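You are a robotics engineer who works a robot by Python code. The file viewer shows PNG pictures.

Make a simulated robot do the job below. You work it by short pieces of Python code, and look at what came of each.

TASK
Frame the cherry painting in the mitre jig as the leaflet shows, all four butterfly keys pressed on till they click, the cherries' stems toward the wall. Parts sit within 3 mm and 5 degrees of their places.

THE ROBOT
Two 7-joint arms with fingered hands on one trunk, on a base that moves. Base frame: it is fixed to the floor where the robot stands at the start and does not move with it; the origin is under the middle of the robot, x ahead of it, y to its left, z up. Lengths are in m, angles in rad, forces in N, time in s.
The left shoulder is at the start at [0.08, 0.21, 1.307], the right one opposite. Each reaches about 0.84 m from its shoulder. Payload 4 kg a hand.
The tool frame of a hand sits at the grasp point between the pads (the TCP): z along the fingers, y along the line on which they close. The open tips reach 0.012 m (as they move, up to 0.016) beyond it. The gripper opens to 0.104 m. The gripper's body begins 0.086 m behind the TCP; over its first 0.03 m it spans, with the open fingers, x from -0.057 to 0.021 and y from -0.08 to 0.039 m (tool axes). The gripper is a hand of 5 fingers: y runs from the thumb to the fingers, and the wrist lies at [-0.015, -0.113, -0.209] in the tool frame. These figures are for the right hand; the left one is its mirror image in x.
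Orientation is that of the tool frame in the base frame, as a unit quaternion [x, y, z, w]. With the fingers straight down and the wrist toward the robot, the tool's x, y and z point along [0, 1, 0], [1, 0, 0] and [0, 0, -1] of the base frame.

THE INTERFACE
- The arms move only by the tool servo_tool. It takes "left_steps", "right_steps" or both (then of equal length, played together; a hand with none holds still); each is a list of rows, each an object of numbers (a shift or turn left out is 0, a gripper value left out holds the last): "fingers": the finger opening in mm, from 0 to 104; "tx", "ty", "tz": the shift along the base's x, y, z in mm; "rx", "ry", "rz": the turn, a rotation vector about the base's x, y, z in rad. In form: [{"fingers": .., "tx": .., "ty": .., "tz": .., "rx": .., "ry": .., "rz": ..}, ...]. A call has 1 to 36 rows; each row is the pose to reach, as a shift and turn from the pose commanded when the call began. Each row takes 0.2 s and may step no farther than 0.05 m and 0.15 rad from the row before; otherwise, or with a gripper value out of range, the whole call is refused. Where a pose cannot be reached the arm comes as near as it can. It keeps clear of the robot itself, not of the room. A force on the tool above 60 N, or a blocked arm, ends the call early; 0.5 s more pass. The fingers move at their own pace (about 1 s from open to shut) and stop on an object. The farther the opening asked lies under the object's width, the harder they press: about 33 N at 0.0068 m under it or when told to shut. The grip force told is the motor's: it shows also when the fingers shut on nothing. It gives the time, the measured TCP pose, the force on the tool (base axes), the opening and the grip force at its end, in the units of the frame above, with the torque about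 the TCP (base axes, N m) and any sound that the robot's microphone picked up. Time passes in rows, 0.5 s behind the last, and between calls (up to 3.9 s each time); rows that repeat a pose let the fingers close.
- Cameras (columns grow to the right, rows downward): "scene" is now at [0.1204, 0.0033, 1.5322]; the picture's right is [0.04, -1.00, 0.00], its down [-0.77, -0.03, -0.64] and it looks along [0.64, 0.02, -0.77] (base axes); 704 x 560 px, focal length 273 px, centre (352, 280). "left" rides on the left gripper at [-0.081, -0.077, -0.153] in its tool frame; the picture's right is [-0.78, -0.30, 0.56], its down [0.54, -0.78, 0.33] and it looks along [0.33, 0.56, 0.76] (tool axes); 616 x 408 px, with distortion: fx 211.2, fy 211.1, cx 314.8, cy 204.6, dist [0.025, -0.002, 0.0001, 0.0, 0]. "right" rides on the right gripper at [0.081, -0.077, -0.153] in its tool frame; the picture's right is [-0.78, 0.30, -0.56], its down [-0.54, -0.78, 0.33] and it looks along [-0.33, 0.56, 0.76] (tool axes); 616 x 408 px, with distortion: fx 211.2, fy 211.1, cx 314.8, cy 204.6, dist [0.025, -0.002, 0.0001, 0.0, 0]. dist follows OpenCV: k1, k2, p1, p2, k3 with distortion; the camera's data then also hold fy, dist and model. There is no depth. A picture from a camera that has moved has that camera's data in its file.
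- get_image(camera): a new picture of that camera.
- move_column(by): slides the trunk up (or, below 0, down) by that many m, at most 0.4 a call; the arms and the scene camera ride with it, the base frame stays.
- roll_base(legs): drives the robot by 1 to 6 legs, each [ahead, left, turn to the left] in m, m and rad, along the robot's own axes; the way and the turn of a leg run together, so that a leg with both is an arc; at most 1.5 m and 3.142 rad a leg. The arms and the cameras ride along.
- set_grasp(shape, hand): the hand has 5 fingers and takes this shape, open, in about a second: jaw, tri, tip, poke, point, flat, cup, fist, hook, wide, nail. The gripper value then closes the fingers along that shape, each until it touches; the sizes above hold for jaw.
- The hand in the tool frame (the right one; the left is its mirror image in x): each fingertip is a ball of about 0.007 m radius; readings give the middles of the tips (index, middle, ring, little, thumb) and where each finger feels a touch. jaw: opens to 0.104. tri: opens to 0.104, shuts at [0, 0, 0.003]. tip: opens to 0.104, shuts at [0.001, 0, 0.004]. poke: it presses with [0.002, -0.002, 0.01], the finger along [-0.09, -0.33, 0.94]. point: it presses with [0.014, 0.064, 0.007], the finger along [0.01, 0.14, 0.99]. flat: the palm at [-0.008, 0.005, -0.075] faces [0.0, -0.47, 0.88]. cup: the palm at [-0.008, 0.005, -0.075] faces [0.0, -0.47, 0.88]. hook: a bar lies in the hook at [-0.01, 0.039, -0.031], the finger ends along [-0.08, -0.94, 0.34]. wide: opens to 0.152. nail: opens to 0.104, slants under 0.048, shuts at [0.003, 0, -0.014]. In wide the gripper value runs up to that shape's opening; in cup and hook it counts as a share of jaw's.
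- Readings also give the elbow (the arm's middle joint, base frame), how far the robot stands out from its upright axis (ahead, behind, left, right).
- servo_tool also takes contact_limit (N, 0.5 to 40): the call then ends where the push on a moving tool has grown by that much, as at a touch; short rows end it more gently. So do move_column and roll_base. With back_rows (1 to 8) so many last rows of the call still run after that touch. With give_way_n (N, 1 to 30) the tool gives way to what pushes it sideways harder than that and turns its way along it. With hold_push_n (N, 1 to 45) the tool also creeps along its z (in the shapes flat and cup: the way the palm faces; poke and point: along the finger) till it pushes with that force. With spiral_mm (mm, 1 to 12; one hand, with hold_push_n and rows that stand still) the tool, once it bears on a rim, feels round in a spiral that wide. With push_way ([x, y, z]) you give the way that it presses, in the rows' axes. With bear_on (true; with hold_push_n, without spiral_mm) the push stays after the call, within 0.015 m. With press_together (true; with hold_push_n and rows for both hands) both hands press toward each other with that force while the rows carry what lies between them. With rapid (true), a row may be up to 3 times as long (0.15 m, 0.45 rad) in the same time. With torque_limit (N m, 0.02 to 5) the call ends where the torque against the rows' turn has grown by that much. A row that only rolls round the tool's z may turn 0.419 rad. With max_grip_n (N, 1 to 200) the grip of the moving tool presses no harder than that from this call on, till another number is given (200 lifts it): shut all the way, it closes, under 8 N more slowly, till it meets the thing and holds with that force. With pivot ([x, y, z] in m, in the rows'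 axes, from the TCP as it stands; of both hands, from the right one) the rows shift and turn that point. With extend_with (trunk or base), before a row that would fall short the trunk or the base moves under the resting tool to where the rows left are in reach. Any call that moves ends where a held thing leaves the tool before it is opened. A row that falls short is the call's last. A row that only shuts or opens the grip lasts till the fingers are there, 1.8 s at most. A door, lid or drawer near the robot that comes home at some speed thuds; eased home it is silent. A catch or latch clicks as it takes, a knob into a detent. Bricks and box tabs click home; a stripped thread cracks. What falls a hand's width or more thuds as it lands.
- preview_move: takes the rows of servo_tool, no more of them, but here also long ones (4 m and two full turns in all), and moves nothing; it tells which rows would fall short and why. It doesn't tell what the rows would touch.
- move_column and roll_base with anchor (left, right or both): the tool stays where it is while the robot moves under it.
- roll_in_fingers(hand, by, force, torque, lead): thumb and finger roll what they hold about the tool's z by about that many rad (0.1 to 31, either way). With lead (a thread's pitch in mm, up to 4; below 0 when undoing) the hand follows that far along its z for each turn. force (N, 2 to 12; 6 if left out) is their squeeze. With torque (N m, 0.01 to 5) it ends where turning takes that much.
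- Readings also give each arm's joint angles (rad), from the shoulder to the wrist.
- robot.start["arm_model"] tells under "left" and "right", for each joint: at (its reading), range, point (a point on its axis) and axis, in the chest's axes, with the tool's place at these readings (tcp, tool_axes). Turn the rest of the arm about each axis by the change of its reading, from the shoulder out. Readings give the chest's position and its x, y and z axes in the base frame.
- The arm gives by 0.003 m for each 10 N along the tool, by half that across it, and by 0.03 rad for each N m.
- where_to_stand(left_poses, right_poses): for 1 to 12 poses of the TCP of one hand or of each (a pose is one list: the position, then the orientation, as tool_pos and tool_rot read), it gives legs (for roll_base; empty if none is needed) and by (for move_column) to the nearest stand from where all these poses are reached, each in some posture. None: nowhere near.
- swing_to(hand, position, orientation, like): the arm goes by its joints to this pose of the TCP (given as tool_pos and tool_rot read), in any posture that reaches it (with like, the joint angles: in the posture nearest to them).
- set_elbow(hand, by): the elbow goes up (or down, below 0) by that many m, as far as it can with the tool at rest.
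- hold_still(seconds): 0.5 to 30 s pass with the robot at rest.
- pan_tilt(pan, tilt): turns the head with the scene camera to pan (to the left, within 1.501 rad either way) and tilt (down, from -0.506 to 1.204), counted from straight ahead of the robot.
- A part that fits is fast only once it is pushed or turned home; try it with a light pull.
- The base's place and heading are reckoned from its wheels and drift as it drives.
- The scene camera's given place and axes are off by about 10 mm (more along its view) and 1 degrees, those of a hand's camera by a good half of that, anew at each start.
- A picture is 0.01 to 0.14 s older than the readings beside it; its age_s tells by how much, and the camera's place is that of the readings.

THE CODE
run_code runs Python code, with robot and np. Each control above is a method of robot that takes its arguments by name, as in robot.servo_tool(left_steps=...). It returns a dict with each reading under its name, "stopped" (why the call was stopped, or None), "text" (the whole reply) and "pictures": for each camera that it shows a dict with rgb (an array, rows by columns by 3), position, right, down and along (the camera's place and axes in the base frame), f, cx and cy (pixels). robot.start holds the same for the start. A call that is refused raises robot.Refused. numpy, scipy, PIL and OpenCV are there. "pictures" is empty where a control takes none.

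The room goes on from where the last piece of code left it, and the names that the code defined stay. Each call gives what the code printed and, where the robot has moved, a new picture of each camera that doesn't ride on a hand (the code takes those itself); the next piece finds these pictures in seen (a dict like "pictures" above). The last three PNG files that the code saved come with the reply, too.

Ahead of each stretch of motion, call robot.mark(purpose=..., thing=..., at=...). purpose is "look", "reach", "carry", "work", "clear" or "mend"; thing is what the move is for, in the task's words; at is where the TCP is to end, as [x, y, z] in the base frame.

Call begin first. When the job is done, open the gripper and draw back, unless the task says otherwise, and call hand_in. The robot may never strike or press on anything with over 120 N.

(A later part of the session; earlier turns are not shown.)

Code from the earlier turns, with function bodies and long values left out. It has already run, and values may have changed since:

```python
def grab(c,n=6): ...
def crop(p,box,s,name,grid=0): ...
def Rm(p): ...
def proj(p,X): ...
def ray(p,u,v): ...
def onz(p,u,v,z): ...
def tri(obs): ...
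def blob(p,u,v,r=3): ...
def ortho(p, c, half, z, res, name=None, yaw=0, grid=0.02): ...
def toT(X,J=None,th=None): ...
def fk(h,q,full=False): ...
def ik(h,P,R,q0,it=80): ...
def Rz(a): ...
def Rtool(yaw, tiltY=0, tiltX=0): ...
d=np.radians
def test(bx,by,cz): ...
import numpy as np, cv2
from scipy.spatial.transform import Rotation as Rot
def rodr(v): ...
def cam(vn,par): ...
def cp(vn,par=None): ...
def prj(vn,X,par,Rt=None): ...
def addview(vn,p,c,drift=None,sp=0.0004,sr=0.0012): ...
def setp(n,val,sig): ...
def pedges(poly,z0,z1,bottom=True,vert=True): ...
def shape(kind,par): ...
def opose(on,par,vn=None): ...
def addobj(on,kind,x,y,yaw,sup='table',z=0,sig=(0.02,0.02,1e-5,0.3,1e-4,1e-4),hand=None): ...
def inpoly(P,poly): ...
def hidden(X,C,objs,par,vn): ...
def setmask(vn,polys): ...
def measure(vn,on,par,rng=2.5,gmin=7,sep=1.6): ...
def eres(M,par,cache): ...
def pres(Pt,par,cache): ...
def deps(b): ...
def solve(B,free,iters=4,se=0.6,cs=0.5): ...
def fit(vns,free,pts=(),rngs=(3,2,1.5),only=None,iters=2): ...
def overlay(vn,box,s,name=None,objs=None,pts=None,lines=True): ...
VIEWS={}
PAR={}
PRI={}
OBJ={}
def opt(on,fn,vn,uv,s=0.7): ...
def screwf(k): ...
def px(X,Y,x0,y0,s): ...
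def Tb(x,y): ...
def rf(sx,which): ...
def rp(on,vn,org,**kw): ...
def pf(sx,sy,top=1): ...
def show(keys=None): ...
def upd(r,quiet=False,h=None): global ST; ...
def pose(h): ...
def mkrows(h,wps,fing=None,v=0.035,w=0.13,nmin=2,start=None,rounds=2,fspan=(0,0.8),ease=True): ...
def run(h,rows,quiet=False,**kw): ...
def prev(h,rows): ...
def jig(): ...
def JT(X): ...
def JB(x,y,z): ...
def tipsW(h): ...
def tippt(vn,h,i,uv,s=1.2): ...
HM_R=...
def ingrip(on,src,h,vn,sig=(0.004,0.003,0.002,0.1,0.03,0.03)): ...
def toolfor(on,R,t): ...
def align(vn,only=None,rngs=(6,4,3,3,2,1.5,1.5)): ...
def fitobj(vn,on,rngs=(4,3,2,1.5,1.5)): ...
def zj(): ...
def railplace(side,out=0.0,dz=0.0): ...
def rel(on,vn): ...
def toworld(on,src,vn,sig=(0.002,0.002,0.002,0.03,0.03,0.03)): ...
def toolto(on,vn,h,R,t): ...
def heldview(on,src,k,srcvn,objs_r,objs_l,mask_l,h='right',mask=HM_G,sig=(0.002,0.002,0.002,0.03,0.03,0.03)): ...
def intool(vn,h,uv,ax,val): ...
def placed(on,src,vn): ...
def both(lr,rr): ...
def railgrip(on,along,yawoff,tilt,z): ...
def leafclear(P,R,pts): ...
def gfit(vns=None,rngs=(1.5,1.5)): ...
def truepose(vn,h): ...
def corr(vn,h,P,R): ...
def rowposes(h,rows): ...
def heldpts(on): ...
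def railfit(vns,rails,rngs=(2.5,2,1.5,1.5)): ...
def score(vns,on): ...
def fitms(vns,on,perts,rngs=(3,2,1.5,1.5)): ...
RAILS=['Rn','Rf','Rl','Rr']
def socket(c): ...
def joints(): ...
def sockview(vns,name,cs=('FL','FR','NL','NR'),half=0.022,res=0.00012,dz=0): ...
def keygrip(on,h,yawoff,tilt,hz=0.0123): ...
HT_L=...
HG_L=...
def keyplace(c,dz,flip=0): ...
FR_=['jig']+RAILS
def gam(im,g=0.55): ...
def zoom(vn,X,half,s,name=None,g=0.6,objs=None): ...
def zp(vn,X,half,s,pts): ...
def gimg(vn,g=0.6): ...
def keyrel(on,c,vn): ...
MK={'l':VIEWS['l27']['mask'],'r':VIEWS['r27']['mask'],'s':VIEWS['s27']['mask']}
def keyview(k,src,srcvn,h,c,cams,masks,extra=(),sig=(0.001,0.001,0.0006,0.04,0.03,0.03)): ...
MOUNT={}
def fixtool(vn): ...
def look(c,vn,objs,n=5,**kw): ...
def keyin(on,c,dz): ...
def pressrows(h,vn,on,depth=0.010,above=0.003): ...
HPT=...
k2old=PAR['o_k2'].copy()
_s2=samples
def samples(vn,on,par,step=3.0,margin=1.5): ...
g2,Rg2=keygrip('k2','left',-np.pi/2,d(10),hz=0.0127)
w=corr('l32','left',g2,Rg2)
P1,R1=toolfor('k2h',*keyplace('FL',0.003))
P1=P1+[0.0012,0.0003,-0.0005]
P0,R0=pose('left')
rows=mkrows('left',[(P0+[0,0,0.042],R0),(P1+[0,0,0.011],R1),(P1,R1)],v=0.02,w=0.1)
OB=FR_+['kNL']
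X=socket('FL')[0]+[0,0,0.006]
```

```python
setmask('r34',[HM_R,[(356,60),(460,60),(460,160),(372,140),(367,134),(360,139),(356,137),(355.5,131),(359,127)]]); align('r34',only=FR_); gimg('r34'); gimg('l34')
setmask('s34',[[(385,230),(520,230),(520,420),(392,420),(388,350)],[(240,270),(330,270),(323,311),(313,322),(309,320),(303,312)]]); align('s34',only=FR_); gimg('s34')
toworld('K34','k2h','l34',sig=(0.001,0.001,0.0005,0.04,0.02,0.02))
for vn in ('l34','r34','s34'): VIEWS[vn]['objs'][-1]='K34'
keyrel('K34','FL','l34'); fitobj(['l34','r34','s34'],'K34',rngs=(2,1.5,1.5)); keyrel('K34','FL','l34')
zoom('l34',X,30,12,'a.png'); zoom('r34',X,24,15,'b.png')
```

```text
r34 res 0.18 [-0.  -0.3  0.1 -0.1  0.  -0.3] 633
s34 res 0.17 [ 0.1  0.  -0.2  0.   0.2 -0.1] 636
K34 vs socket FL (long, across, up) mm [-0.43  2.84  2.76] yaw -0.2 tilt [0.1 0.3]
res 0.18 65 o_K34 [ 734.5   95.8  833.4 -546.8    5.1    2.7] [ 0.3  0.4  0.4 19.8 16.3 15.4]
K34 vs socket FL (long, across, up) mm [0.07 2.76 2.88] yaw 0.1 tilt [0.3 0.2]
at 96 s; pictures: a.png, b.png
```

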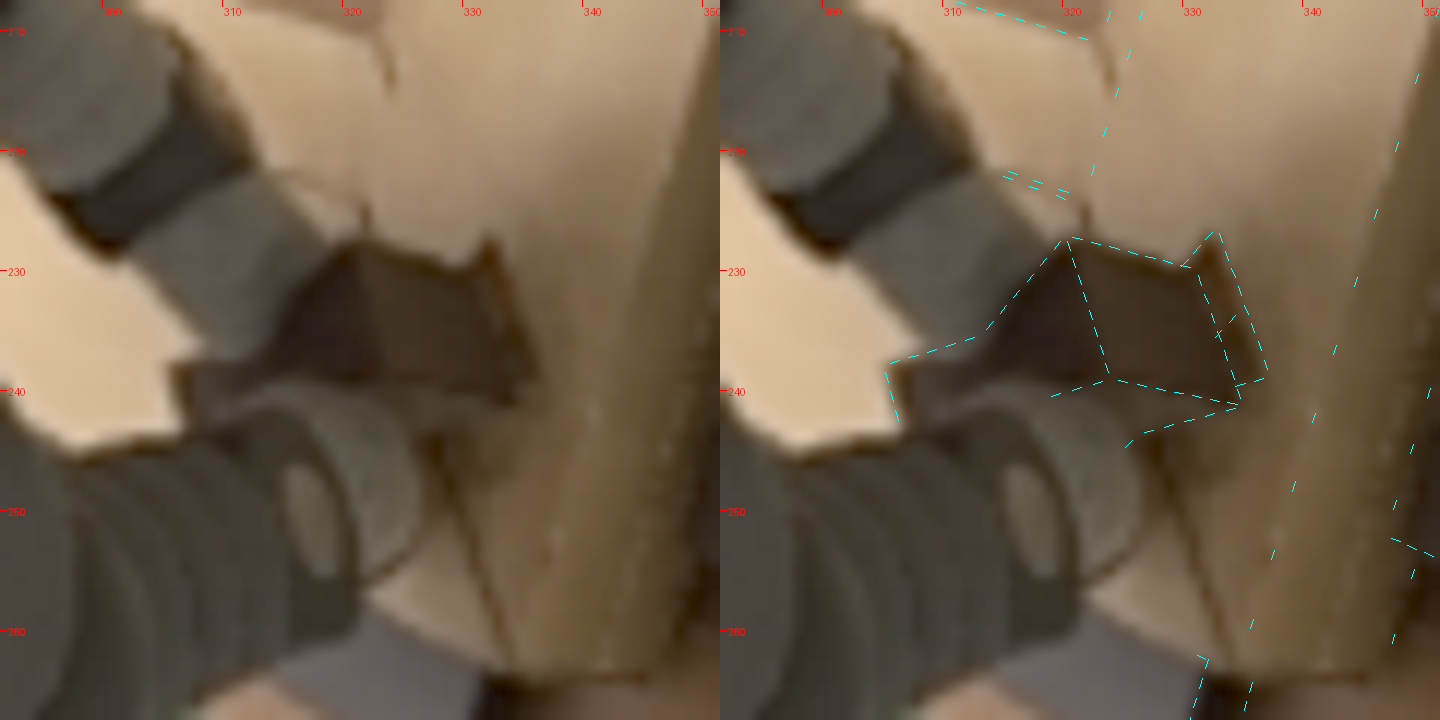

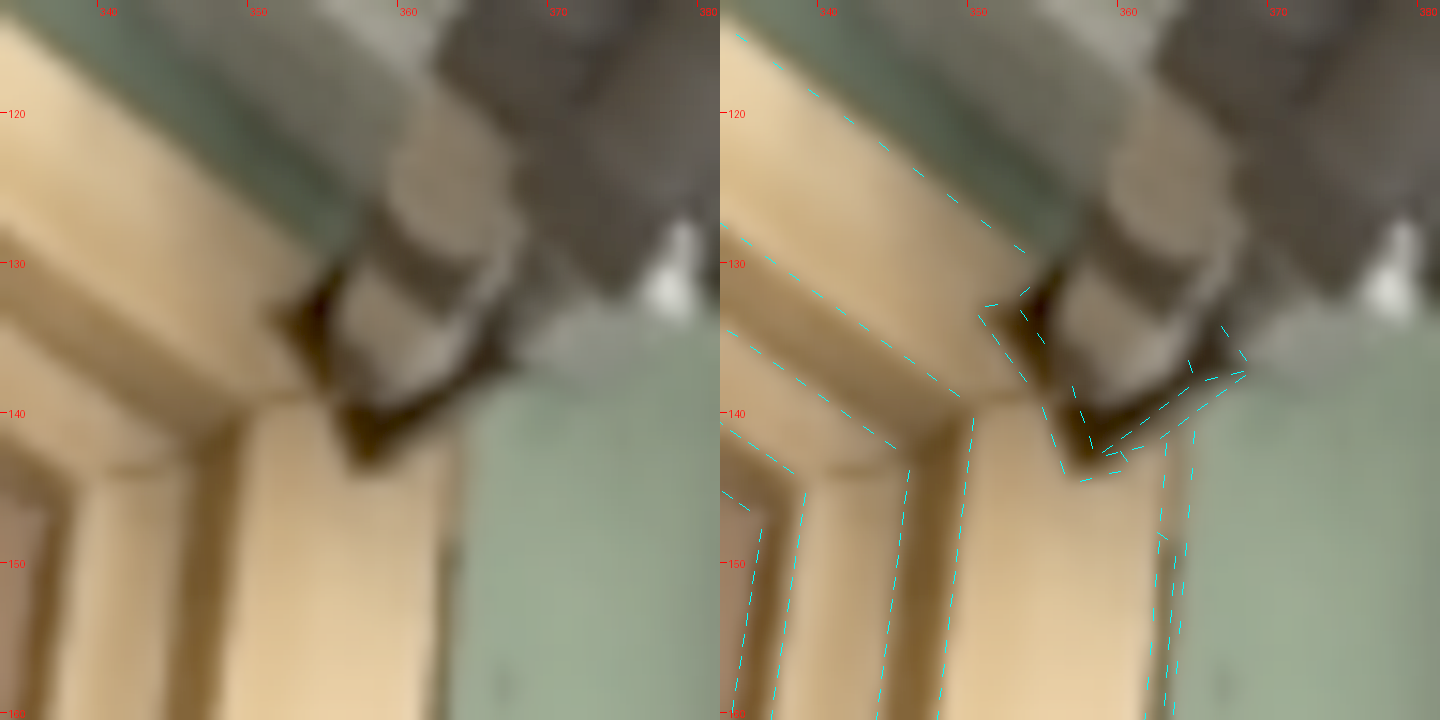

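```python
def keyerr(on,c):
    R,t=opose(on,PAR); Rs,ts=keyplace(c,0); return Rs,Rs.T@(t-ts)*1000,Rot.from_matrix(Rs@R.T).as_rotvec()
def nudge(h,on,c,gain,zs,rot=False,**kw):
    Rs,e,rv=keyerr(on,c); dl=Rs@np.array([-e[0]*gain,-e[1]*gain,0]); b=dict(tx=float(dl[0]),ty=float(dl[1]))
    if rot:
        Q=rodr(rv); v=pose(h)[0]-opose(on,PAR)[1]; ex=(Q@v-v)*1000; b['tx']+=float(ex[0]); b['ty']+=float(ex[1]); b.update(rx=float(rv[0]),ry=float(rv[1]),rz=float(rv[2]))
    rows=[dict(b,tz=float(z-e[2])) for z in zs]
    rows=[{k:v*0.5 for k,v in rows[0].items()}]+rows if np.hypot(dl[0],dl[1])>1.2 else rows
    print(rows[-1]); r=run(h,rows,quiet=True,**kw); print(r['stopped'],r[h+'_tool_pos'],r[h+'_ft_force'],r.get(h+'_touch'),[l for l in r['text'].split('\n') if 'heard' in l]); return r
MK2={'l':MK['l'],'r':VIEWS['r34']['mask'],'s':VIEWS['s34']['mask']}
nudge('left','K34','FL',0.8,[1.0])
keyview(35,'K34','l34','left','FL',['left','right'],MK2,extra=['kNL'],sig=(0.0005,0.0005,0.0004,0.02,0.02,0.02))
```

```text
{'tx': -1.1989713919654754, 'ty': -1.8543030699063046, 'tz': -1.8775584281680588}
None [0.7347, 0.0925, 0.8466] [-0.1, -0.2, -0.7] [[-0.0003, 0.0044, 0.0033], None, None, None, [0.0002, -0.0039, 0.0033]] []
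l35 res 0.12 [-0.5  1.1 -0.   0.8  1.  -0.4] 551
r35 res 0.19 [-0.1 -0.3  0.1 -0.1  0.1 -0.2] 632
K35 vs socket FL (long, across, up) mm [-3.48 -0.29 -0.46] yaw 0.2 tilt [0.3 0.4]
res 0.68 53 o_K35 [ 730.6   95.4  830.  -546.8   -2.9    9.9] [ 0.3  0.3  0.3 17.1 16.8 18.2]
K35 vs socket FL (long, across, up) mm [-3.08  0.36 -0.47] yaw 0.1 tilt [-0.2  0.6]
at 97 s; pictures: scene, a.png, b.png
```

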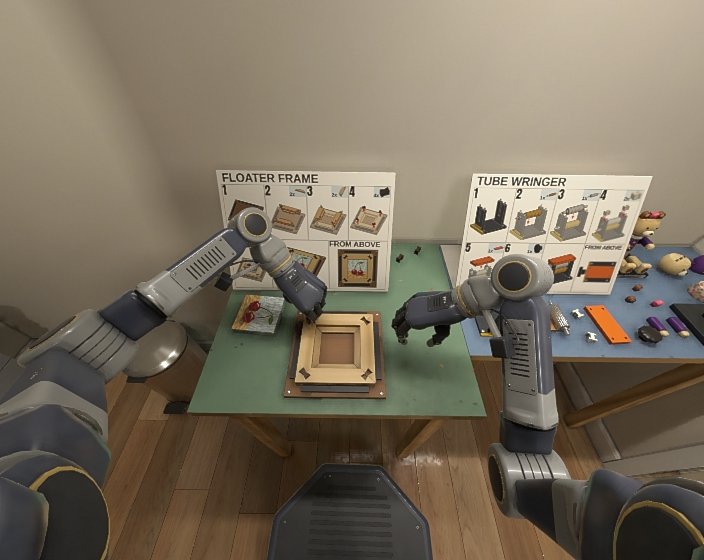

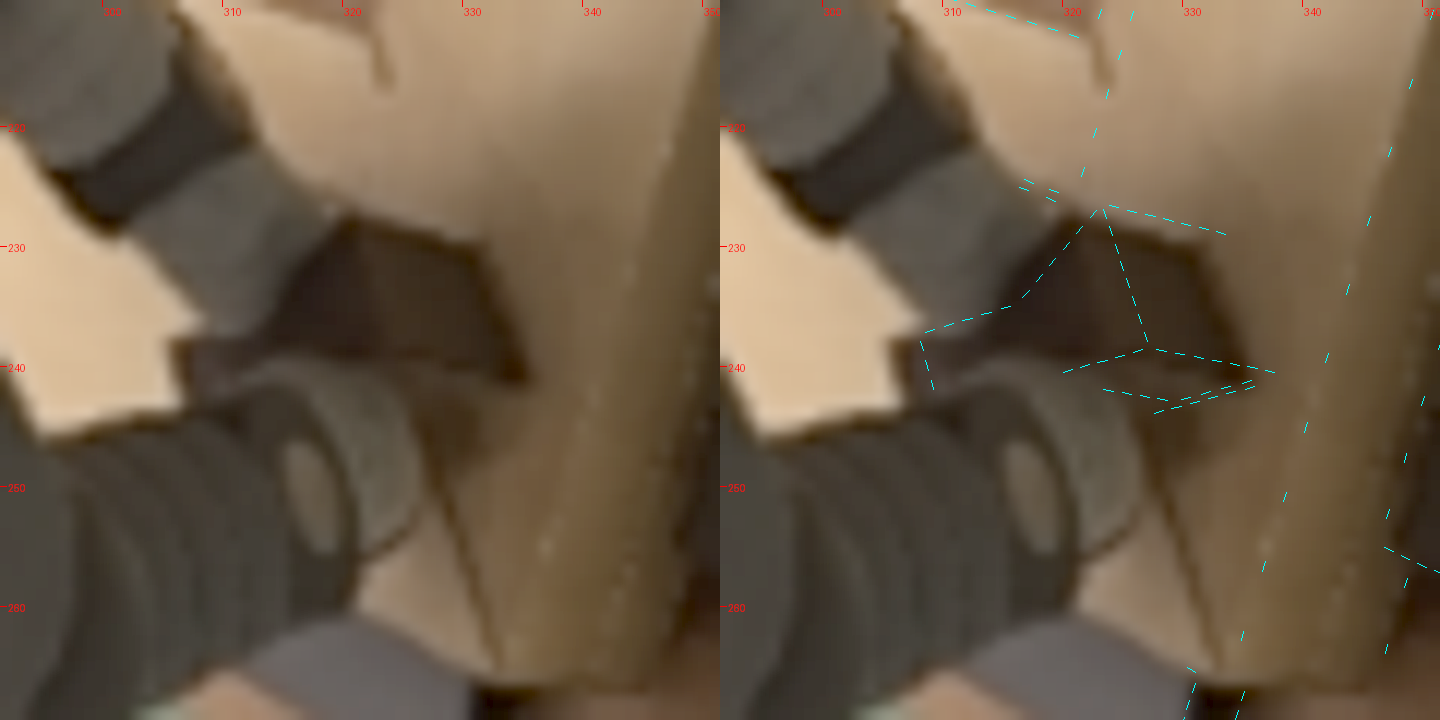

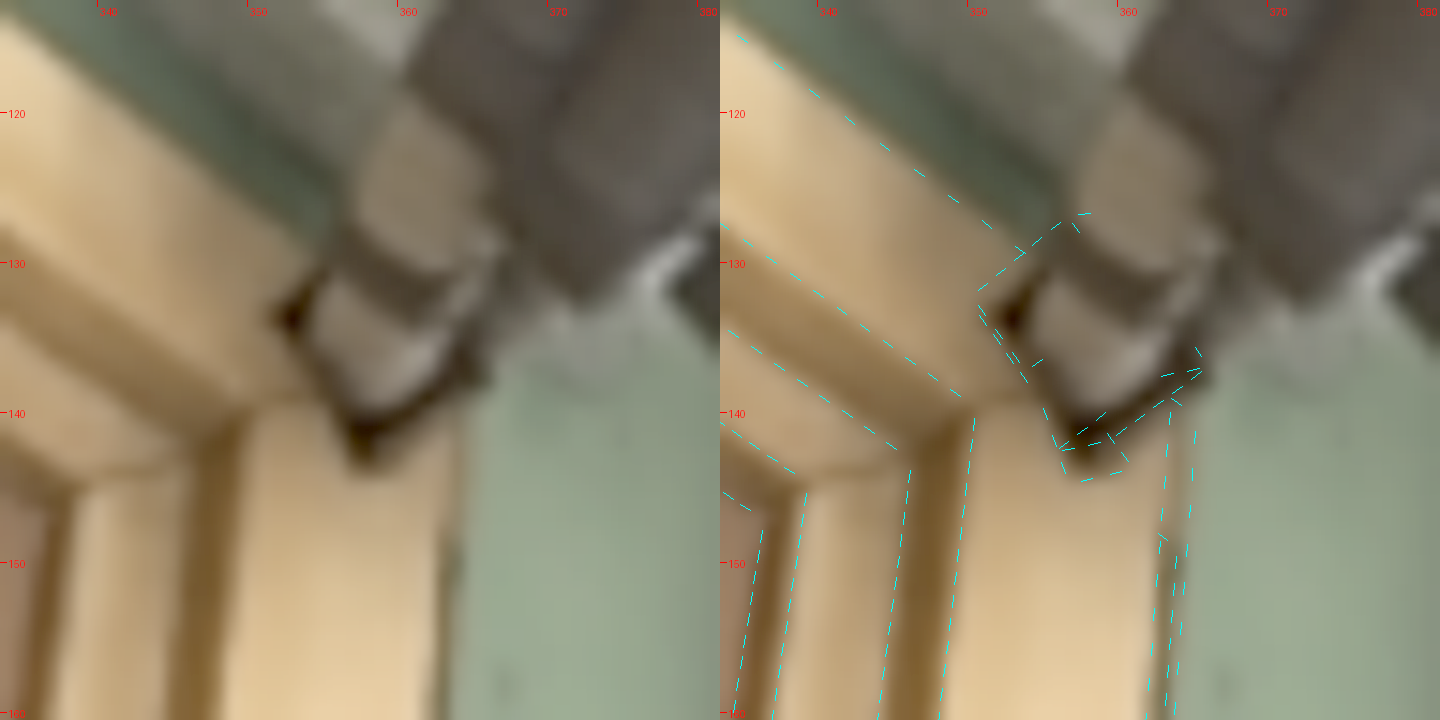

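```python
def ingrip(on,src,h,vn,sig=(0.004,0.003,0.002,0.1,0.03,0.03)):
    R,t=opose(src,PAR,vn); tt,Rt=truepose(vn,h); F=np.diag([1.,-1,-1]); Rl=F@Rt.T@R; tl=F@Rt.T@(t-tt)
    yaw=np.arctan2(Rl[1,0],Rl[0,0]); rv=Rot.from_matrix(Rz(-yaw)@Rl).as_rotvec()
    OBJ[on]=dict(kind=OBJ[src]['kind'],on=None,hand=h); setp('o_'+on,[*tl,yaw,rv[0],rv[1]],sig)
# height in the grip from the moment of the pinch (key on the table)
addobj('k2b','key',*PAR['o_k2'][:2],PAR['o_k2'][3],sig=(0.002,0.002,1e-5,0.1,0.02,0.02)); VIEWS['l33']['objs'][-1]='k2b'; fitobj('l33','k2b',rngs=(2,1.5,1.5))
ingrip('tmp','k2b','left','l33'); show(['o_tmp']); toworld('T_','tmp','l35'); keyrel('T_','FL','l35')
ingrip('tmp','K34','left','l34'); show(['o_tmp']); toworld('K35','tmp','l35',(0.0005,0.0005,0.0004,0.02,0.02,0.02)); keyrel('K35','FL','l35')
setmask('r35',[HM_R,[(353,60),(460,60),(460,160),(370,140),(365,135),(358,140),(354,137),(353.5,131),(357,127)]])
fitobj(['l35','r35'],'K35',rngs=(1.5,1.5)); keyrel('K35','FL','l35')
zoom('l35',X,30,12,'a.png'); zoom('r35',X,24,15,'b.png')
```

```text
res 0.15 47 o_k2b [798.  148.6   0.   15.8   7.2  -3.4] [ 0.3  0.3  0.  25.8 17.6 16.1]
o_tmp [ -3.5   0.3 -17.2 -55.6  -1.7 173. ] [-0.  0. -0. -0. -0.  0.]
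T_ vs socket FL (long, across, up) mm [ 0.04 -0.91 -0.46] yaw -0.3 tilt [-0.8 -0.1]
o_tmp [ -3.7   1.1 -15.9 -46.6  19.5 175.8] [-0.  0. -0. -0.  0.  0.]
K35 vs socket FL (long, across, up) mm [-0.36 -0.08  0.78] yaw 0.3 tilt [0.3 0.1]
res 0.20 61 o_K35 [ 732.6   93.7  831.2 -543.3    6.5    1.7] [ 0.2  0.3  0.3 15.2 16.1 15. ]
K35 vs socket FL (long, across, up) mm [-0.5  -0.01  0.76] yaw 0.3 tilt [0.4 0.1]
at 97 s; pictures: a.png, b.png
```

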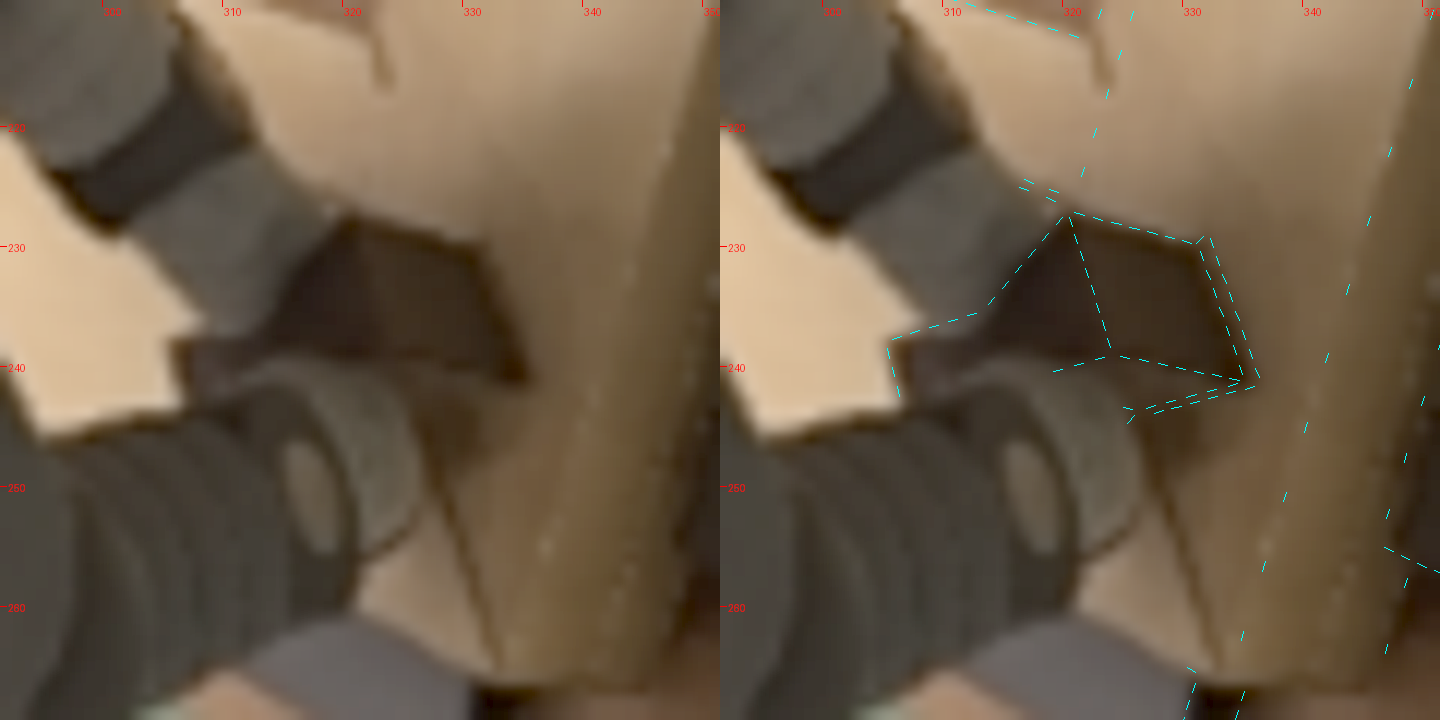

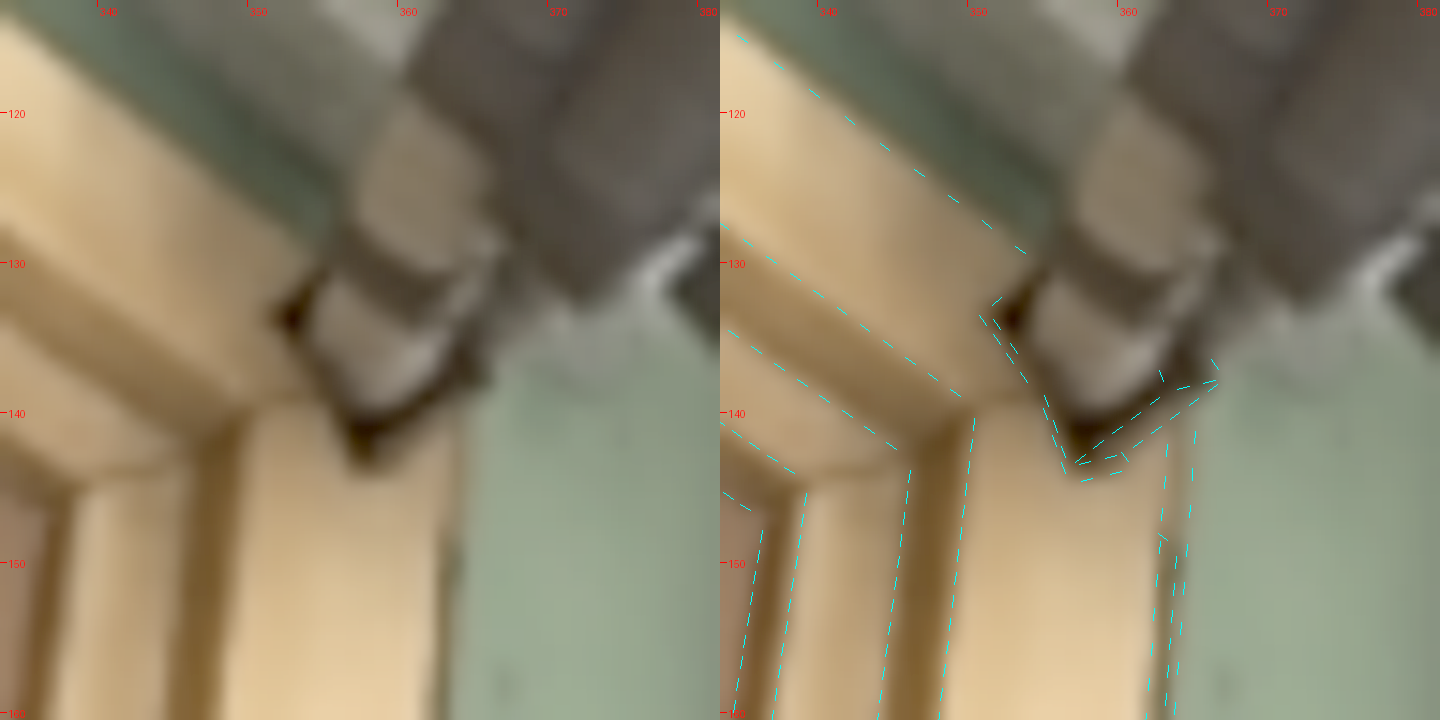

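```python
nudge('left','K35','FL',0.6,[0.2,-0.6,-1.5,-2.5,-3.5],contact_limit=2)
MK2['r']=VIEWS['r35']['mask']
keyview(36,'K35','l35','left','FL',['left','right'],MK2,extra=['kNL'],sig=(0.0005,0.0005,0.0004,0.02,0.02,0.02))
```

```text
{'tx': 0.259070722010013, 'ty': -0.1484400723733792, 'tz': -4.2558686923048175}
stopped in row 5 (left hand): the force on the tool changed by as much as was asked; the commanded pose now lies on the row's line, as far along as the tool got [0.7353, 0.0912, 0.8438] [0.4, 1.5, 0.1] [[0.0001, 0.0049, 0.0029], None, None, None, [0.0002, -0.0044, 0.0032]] []
l36 res 0.14 [-1.1  0.9  0.6 -0.5  2.6 -0.8] 557
r36 res 0.20 [-0.1 -0.5  0.3  0.1 -0.5 -0.4] 630
K36 vs socket FL (long, across, up) mm [-0.25 -1.2  -3.26] yaw 0.4 tilt [0.4 0.1]
res 0.30 48 o_K36 [ 732.4   92.7  827.2 -543.1    3.2    1.8] [ 0.2  0.3  0.3 16.1 16.7 16.6]
K36 vs socket FL (long, across, up) mm [-0.13 -0.97 -3.31] yaw 0.3 tilt [0.2 0.1]
at 98 s; pictures: scene, a.png, b.png
```

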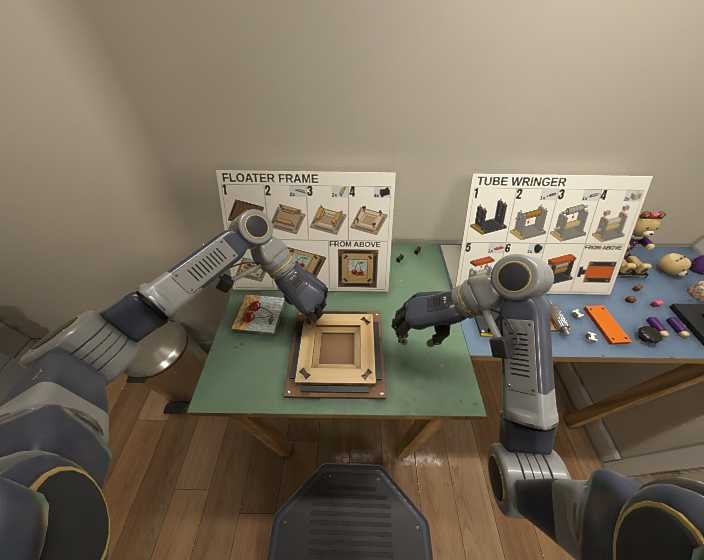

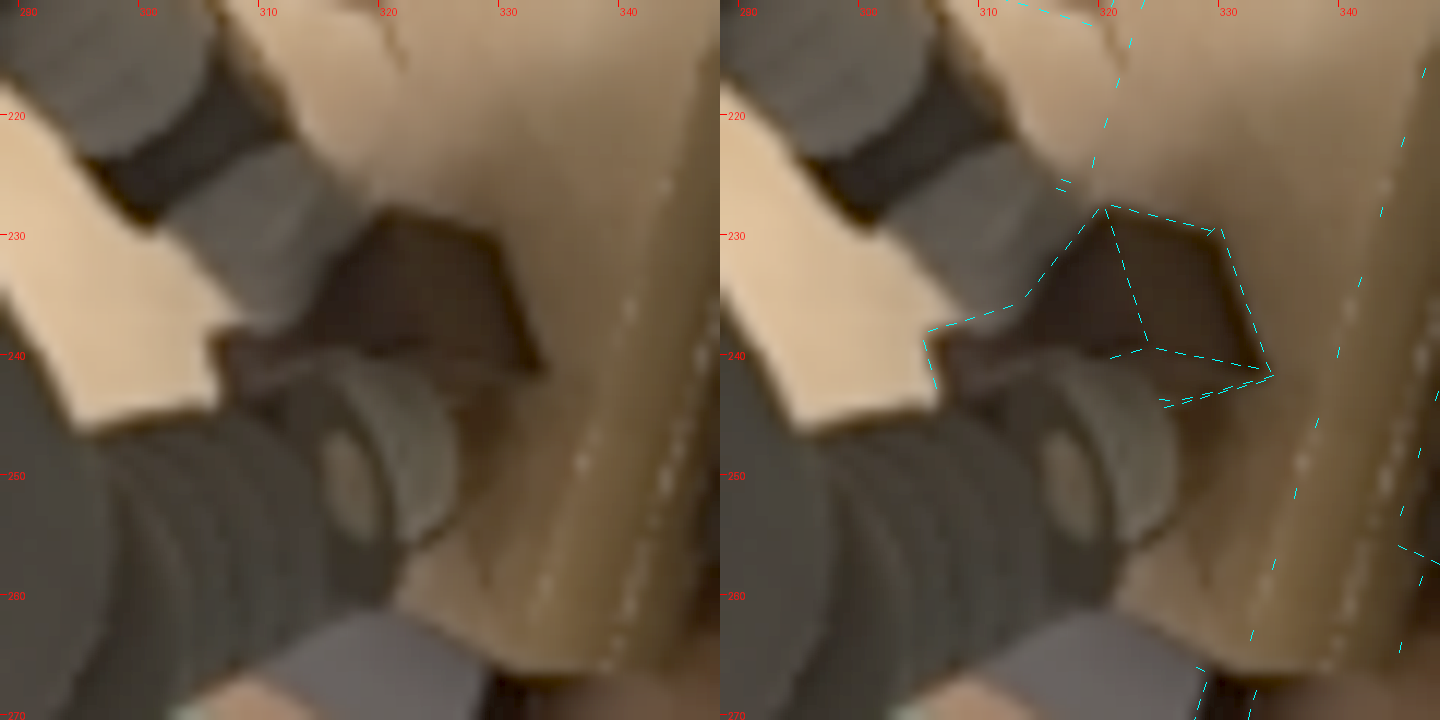

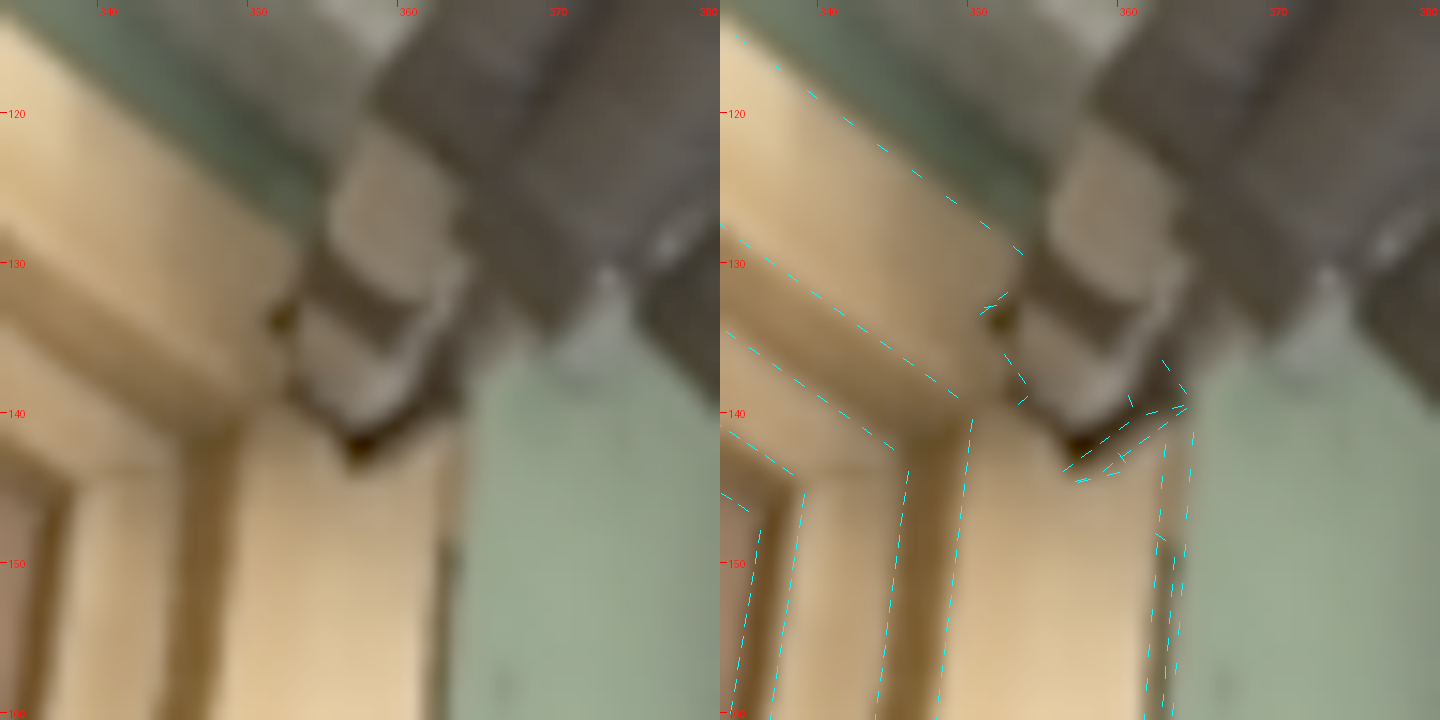

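```python
robot.mark(purpose='work',thing='second butterfly key',at=list(socket('FL')[0]+[0,0,0.017]))
run('left',[dict(fingers=14,tz=0.3),dict(fingers=14,tz=7),dict(fingers=14,tz=11)],quiet=True)
keyin('kFL','FL',-0.008)
look('left','l37',OB+['kFL'],n=10); setmask('l37',[HT_L]); align('l37',only=FR_); gimg('l37')
look('right','r37',OB+['kFL'],n=10); setmask('r37',[HM_R,[(356,60),(460,60),(460,160),(370,142),(360,137),(356,130)]]); align('r37',only=FR_); gimg('r37')
PRI['o_kFL'][1][:2]=0.0007
fitms(['l37','r37'],'kFL',[[0,0,z,0,0,0] for z in(-0.002,0,0.002,0.004)],rngs=(2,1.5)); keyrel('kFL','FL','l37')
zoom('l37',X,30,12,'a.png'); zoom('r37',X,24,15,'b.png')
```

```text
l37 res 0.13 [-1.2  0.9 -0.2  0.8  2.2 -1.5] 561
r37 res 0.20 [-0.1 -0.5  0.3 -0.  -0.5 -0.4] 633
score 28.7 res 0.18 47 o_kFL [ 733.1   93.2  820.8 -555.2   17.8   -3.2] [ 0.4  0.5  0.4 15.8 28.7 22.4]
kFL vs socket FL (long, across, up) mm [ 0.16 -0.16 -9.7 ] yaw -0.4 tilt [ 1.  -0.2]
at 100 s; pictures: scene, a.png, b.png
```

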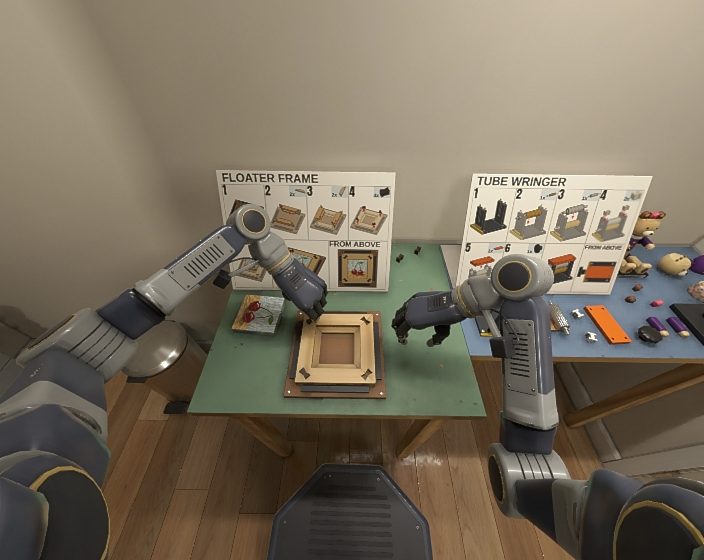

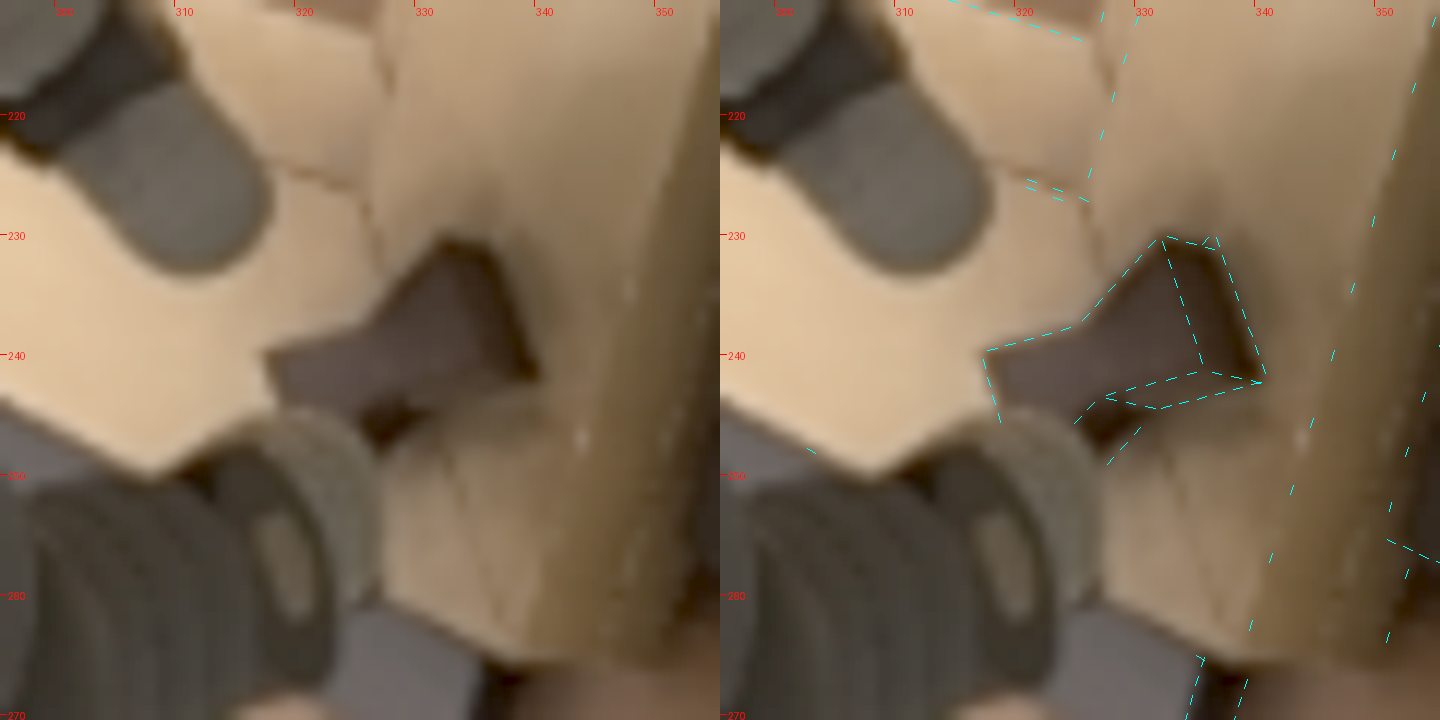

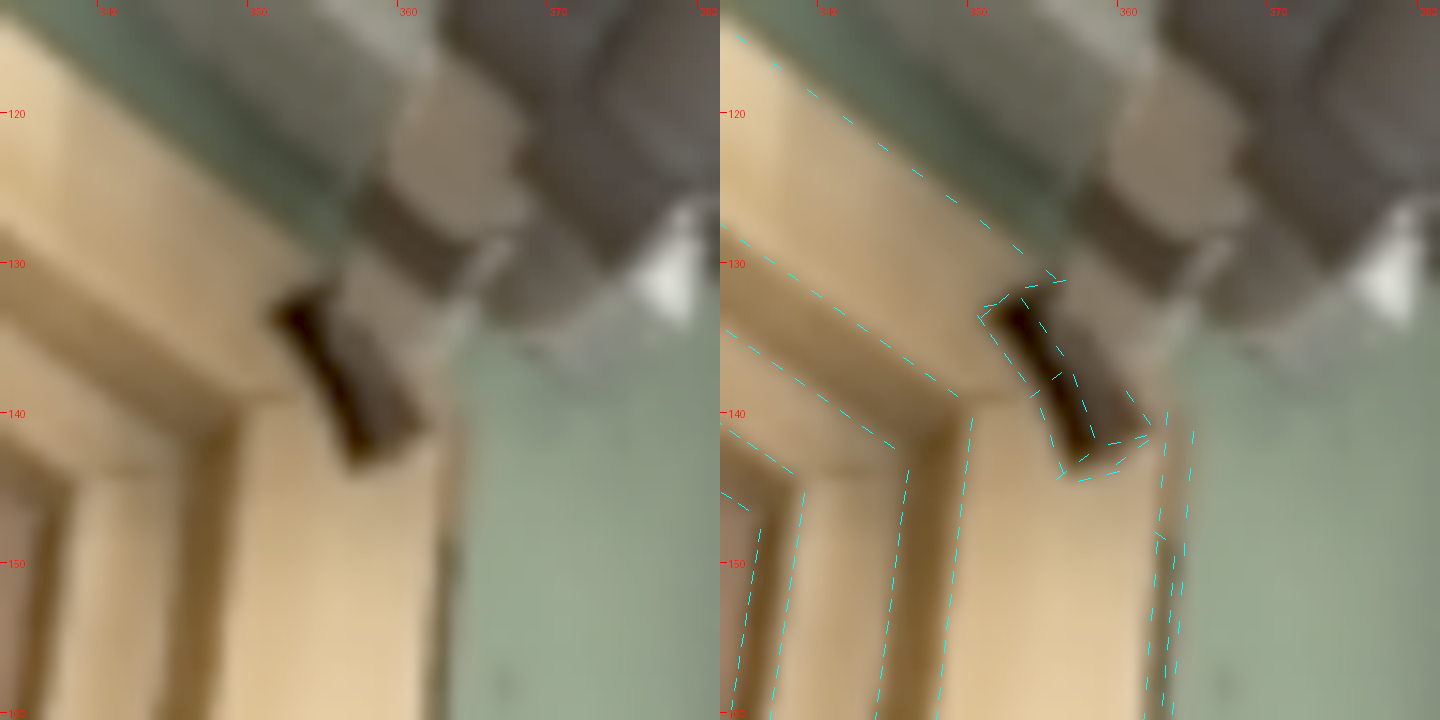

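```python
rows=pressrows('left','l37','kFL',depth=0.011)
r=run('left',rows,contact_limit=20)
```

```text
t 102.8 stopped: stopped in row 10 (left hand): the force on the tool changed by as much as was asked; the commanded pose now lies on the row's line, as far along as the tool got
   left_tool_pos: [0.7408, 0.1037, 0.8466]
   left_tool_rot: [0.965, -0.245, 0.081, 0.037]
   left_ft_force: [-0.1, -0.7, 0.7]
   left_moment: [-0.02, 0.0, -0.02]
   left_grip_width: 0.0113
   left_finger_force: 0.0
   left_shape: tip
   left_fingertips: [[0.0, 0.0162, 0.0053], [0.009, -0.0046, -0.0473], [0.0256, -0.0067, -0.0558], [0.0363, -0.0093, -0.0624], [-0.0003, -0.0149, 0.0029]]
   left_touch: [[0.0022, 0.0172, 0.0119], -, -, -, -]
   left_joint angles: [0.63, 1.08, -1.311, 1.208, 1.716, -1.604, -1.82]
   left_elbow: [0.496, 0.3176, 1.0312]
   left joints allow a turn about the tool's z of: [1.571, -3.316]
   heard: snap
   stopped in row 10 (left hand): the force on the tool changed by as much as was asked; the commanded pose now lies on the row's line, as far along as the tool got
at 103 s; pictures: scene
```

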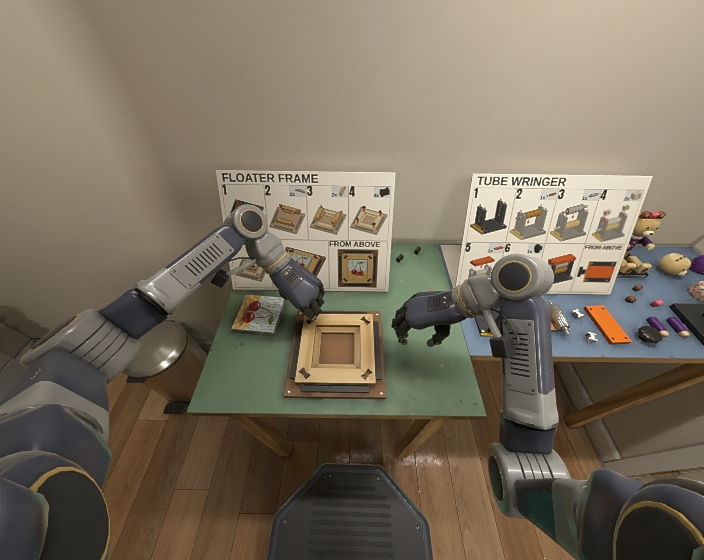

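```python
def keygrip(on,h,yawoff,tilt,hz=0.0123):
    Rg=Rtool(PAR['o_'+on][3]+yawoff,tilt); c=opose(on,PAR)[1]+[0,0,hz]
    return c-Rg@np.array([0.0005 if h=='right' else 0.0,0,0.0037]),Rg
def rep(g,R):
    Q=np.array([JT(g+R@np.array(q)) for q,_ in HPT]); rr=np.array([r_ for _,r_ in HPT])
    print(' leaf',leafclear(g,R,HPT),'maxx %.3f'%(Q[:,0]+rr).max(),'low(others) %.3f'%np.delete(Q[:,2]-rr,[0,8]).min(),'wrist',Q[-2],'cam',Q[-1])
for tl in (-20,-25,-30,-35): print('k4',tl); rep(*keygrip('k4','right',np.pi/2,d(tl)))
for tl in (25,30,35): print('k3 ends',tl); rep(*keygrip('k3','right',0,d(tl)))
for tl in (-10,-20): print('k3 waist',tl); rep(*keygrip('k3','right',np.pi/2,d(tl)))
g4,Rg4=keygrip('k4','right',np.pi/2,d(-28))
for c,yw in (('NR',45),('FR',135)):
    prev('right',mkrows('right',[(g4+[0,0,0.04],Rg4),(g4,Rg4),(g4+[0,0,0.05],Rg4),(socket(c)[0]+[0,0,0.016],Rtool(jig()[1]+d(yw),d(-28)))],v=0.049,w=0.149))
for z in (0.88,0.92):
    Pp=JB(0.085,0.198,z); Rp=Rtool(PAR['o_P'][3]); pc=dict(VIEWS['l37']['p']); Rc=Rp@MOUNT['left'][1]; pc.update(position=Pp+Rp@MOUNT['left'][0],right=Rc[:,0],down=Rc[:,1],along=Rc[:,2])
    print(z,[proj(pc,socket(c)[0]).round() for c in ('NR','FR')])
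```

```text
k4 -20
 leaf [79. 62. 47. 42. 73. 79. 70. 74. 56. 43. 28. 18.  1.  9. 66.] maxx 0.369 low(others) 0.815 wrist [ 0.2261 -0.3019  1.0176] cam [ 0.1816 -0.2358  0.9321]
k4 -25
 leaf [79. 62. 46. 39. 72. 80. 73. 70. 56. 44. 31. 23.  9. 21. 71.] maxx 0.364 low(others) 0.814 wrist [ 0.2107 -0.2933  1.0117] cam [ 0.1729 -0.231   0.9204]
k4 -30
 leaf [79. 62. 45. 37. 70. 78. 76. 65. 56. 44. 34. 28. 17. 32. 75.] maxx 0.360 low(others) 0.813 wrist [ 0.1957 -0.285   1.0044] cam [ 0.1651 -0.2267  0.9079]
k4 -35
 leaf [79. 61. 44. 34. 69. 76. 78. 61. 56. 45. 36. 33. 25. 43. 77.] maxx 0.355 low(others) 0.813 wrist [ 0.1814 -0.277   0.9955] cam [ 0.1583 -0.2229  0.8946]
k3 ends 25
 leaf [48. 57. 69. 74. 65. 76. 72. 48. 25. 21. 18. 33. 51. 83.  6.] maxx 0.334 low(others) 0.816 wrist [ 0.1442 -0.187   0.9986] cam [ 0.2402 -0.1213  0.9884]
k3 ends 30
 leaf [48. 58. 71. 78. 66. 78. 70. 45. 25. 22. 23. 40. 59. 91. 14.] maxx 0.332 low(others) 0.816 wrist [ 0.1346 -0.1996  0.9889] cam [ 0.2308 -0.1334  0.9884]
k3 ends 35
 leaf [48. 59. 73. 73. 68. 79. 69. 42. 25. 23. 27. 47. 67. 99. 24.] maxx 0.331 low(others) 0.815 wrist [ 0.1255 -0.2114  0.9778] cam [ 0.2215 -0.1456  0.9869]
k3 waist -10
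 leaf [23.  7. -6. -9. 20. 32. 43. 29. 50. 59. 56. 31. 56. 46. 62.] maxx 0.349 low(others) 0.815 wrist [ 0.2111 -0.2499  1.0246] cam [ 0.1658 -0.1697  0.9528]
k3 waist -20
 leaf [ 23.   6.  -9. -17.  17.  27.  37.  19.  50.  57.  48.  18.  51.  77.  61.] maxx 0.337 low(others) 0.815 wrist [ 0.1821 -0.2276  1.0176] cam [ 0.1478 -0.1558  0.9321]
19 every row is in reach
right fingertips at the last pose, as now bent (base frame): [[0.65, -0.037, 0.839], [0.663, -0.045, 0.847], [0.674, -0.051, 0.859], [0.68, -0.054, 0.877], [0.626, -0.085, 0.843]]
19 every row is in reach
right fingertips at the last pose, as now bent (base frame): [[0.74, -0.021, 0.839], [0.748, -0.008, 0.847], [0.754, 0.004, 0.859], [0.757, 0.01, 0.877], [0.788, -0.044, 0.843]]
0.88 [array([342.,  59.]), array([284., 118.])]
0.92 [array([352.,  79.]), array([298., 131.])]
at 103 s; pictures: scene
```

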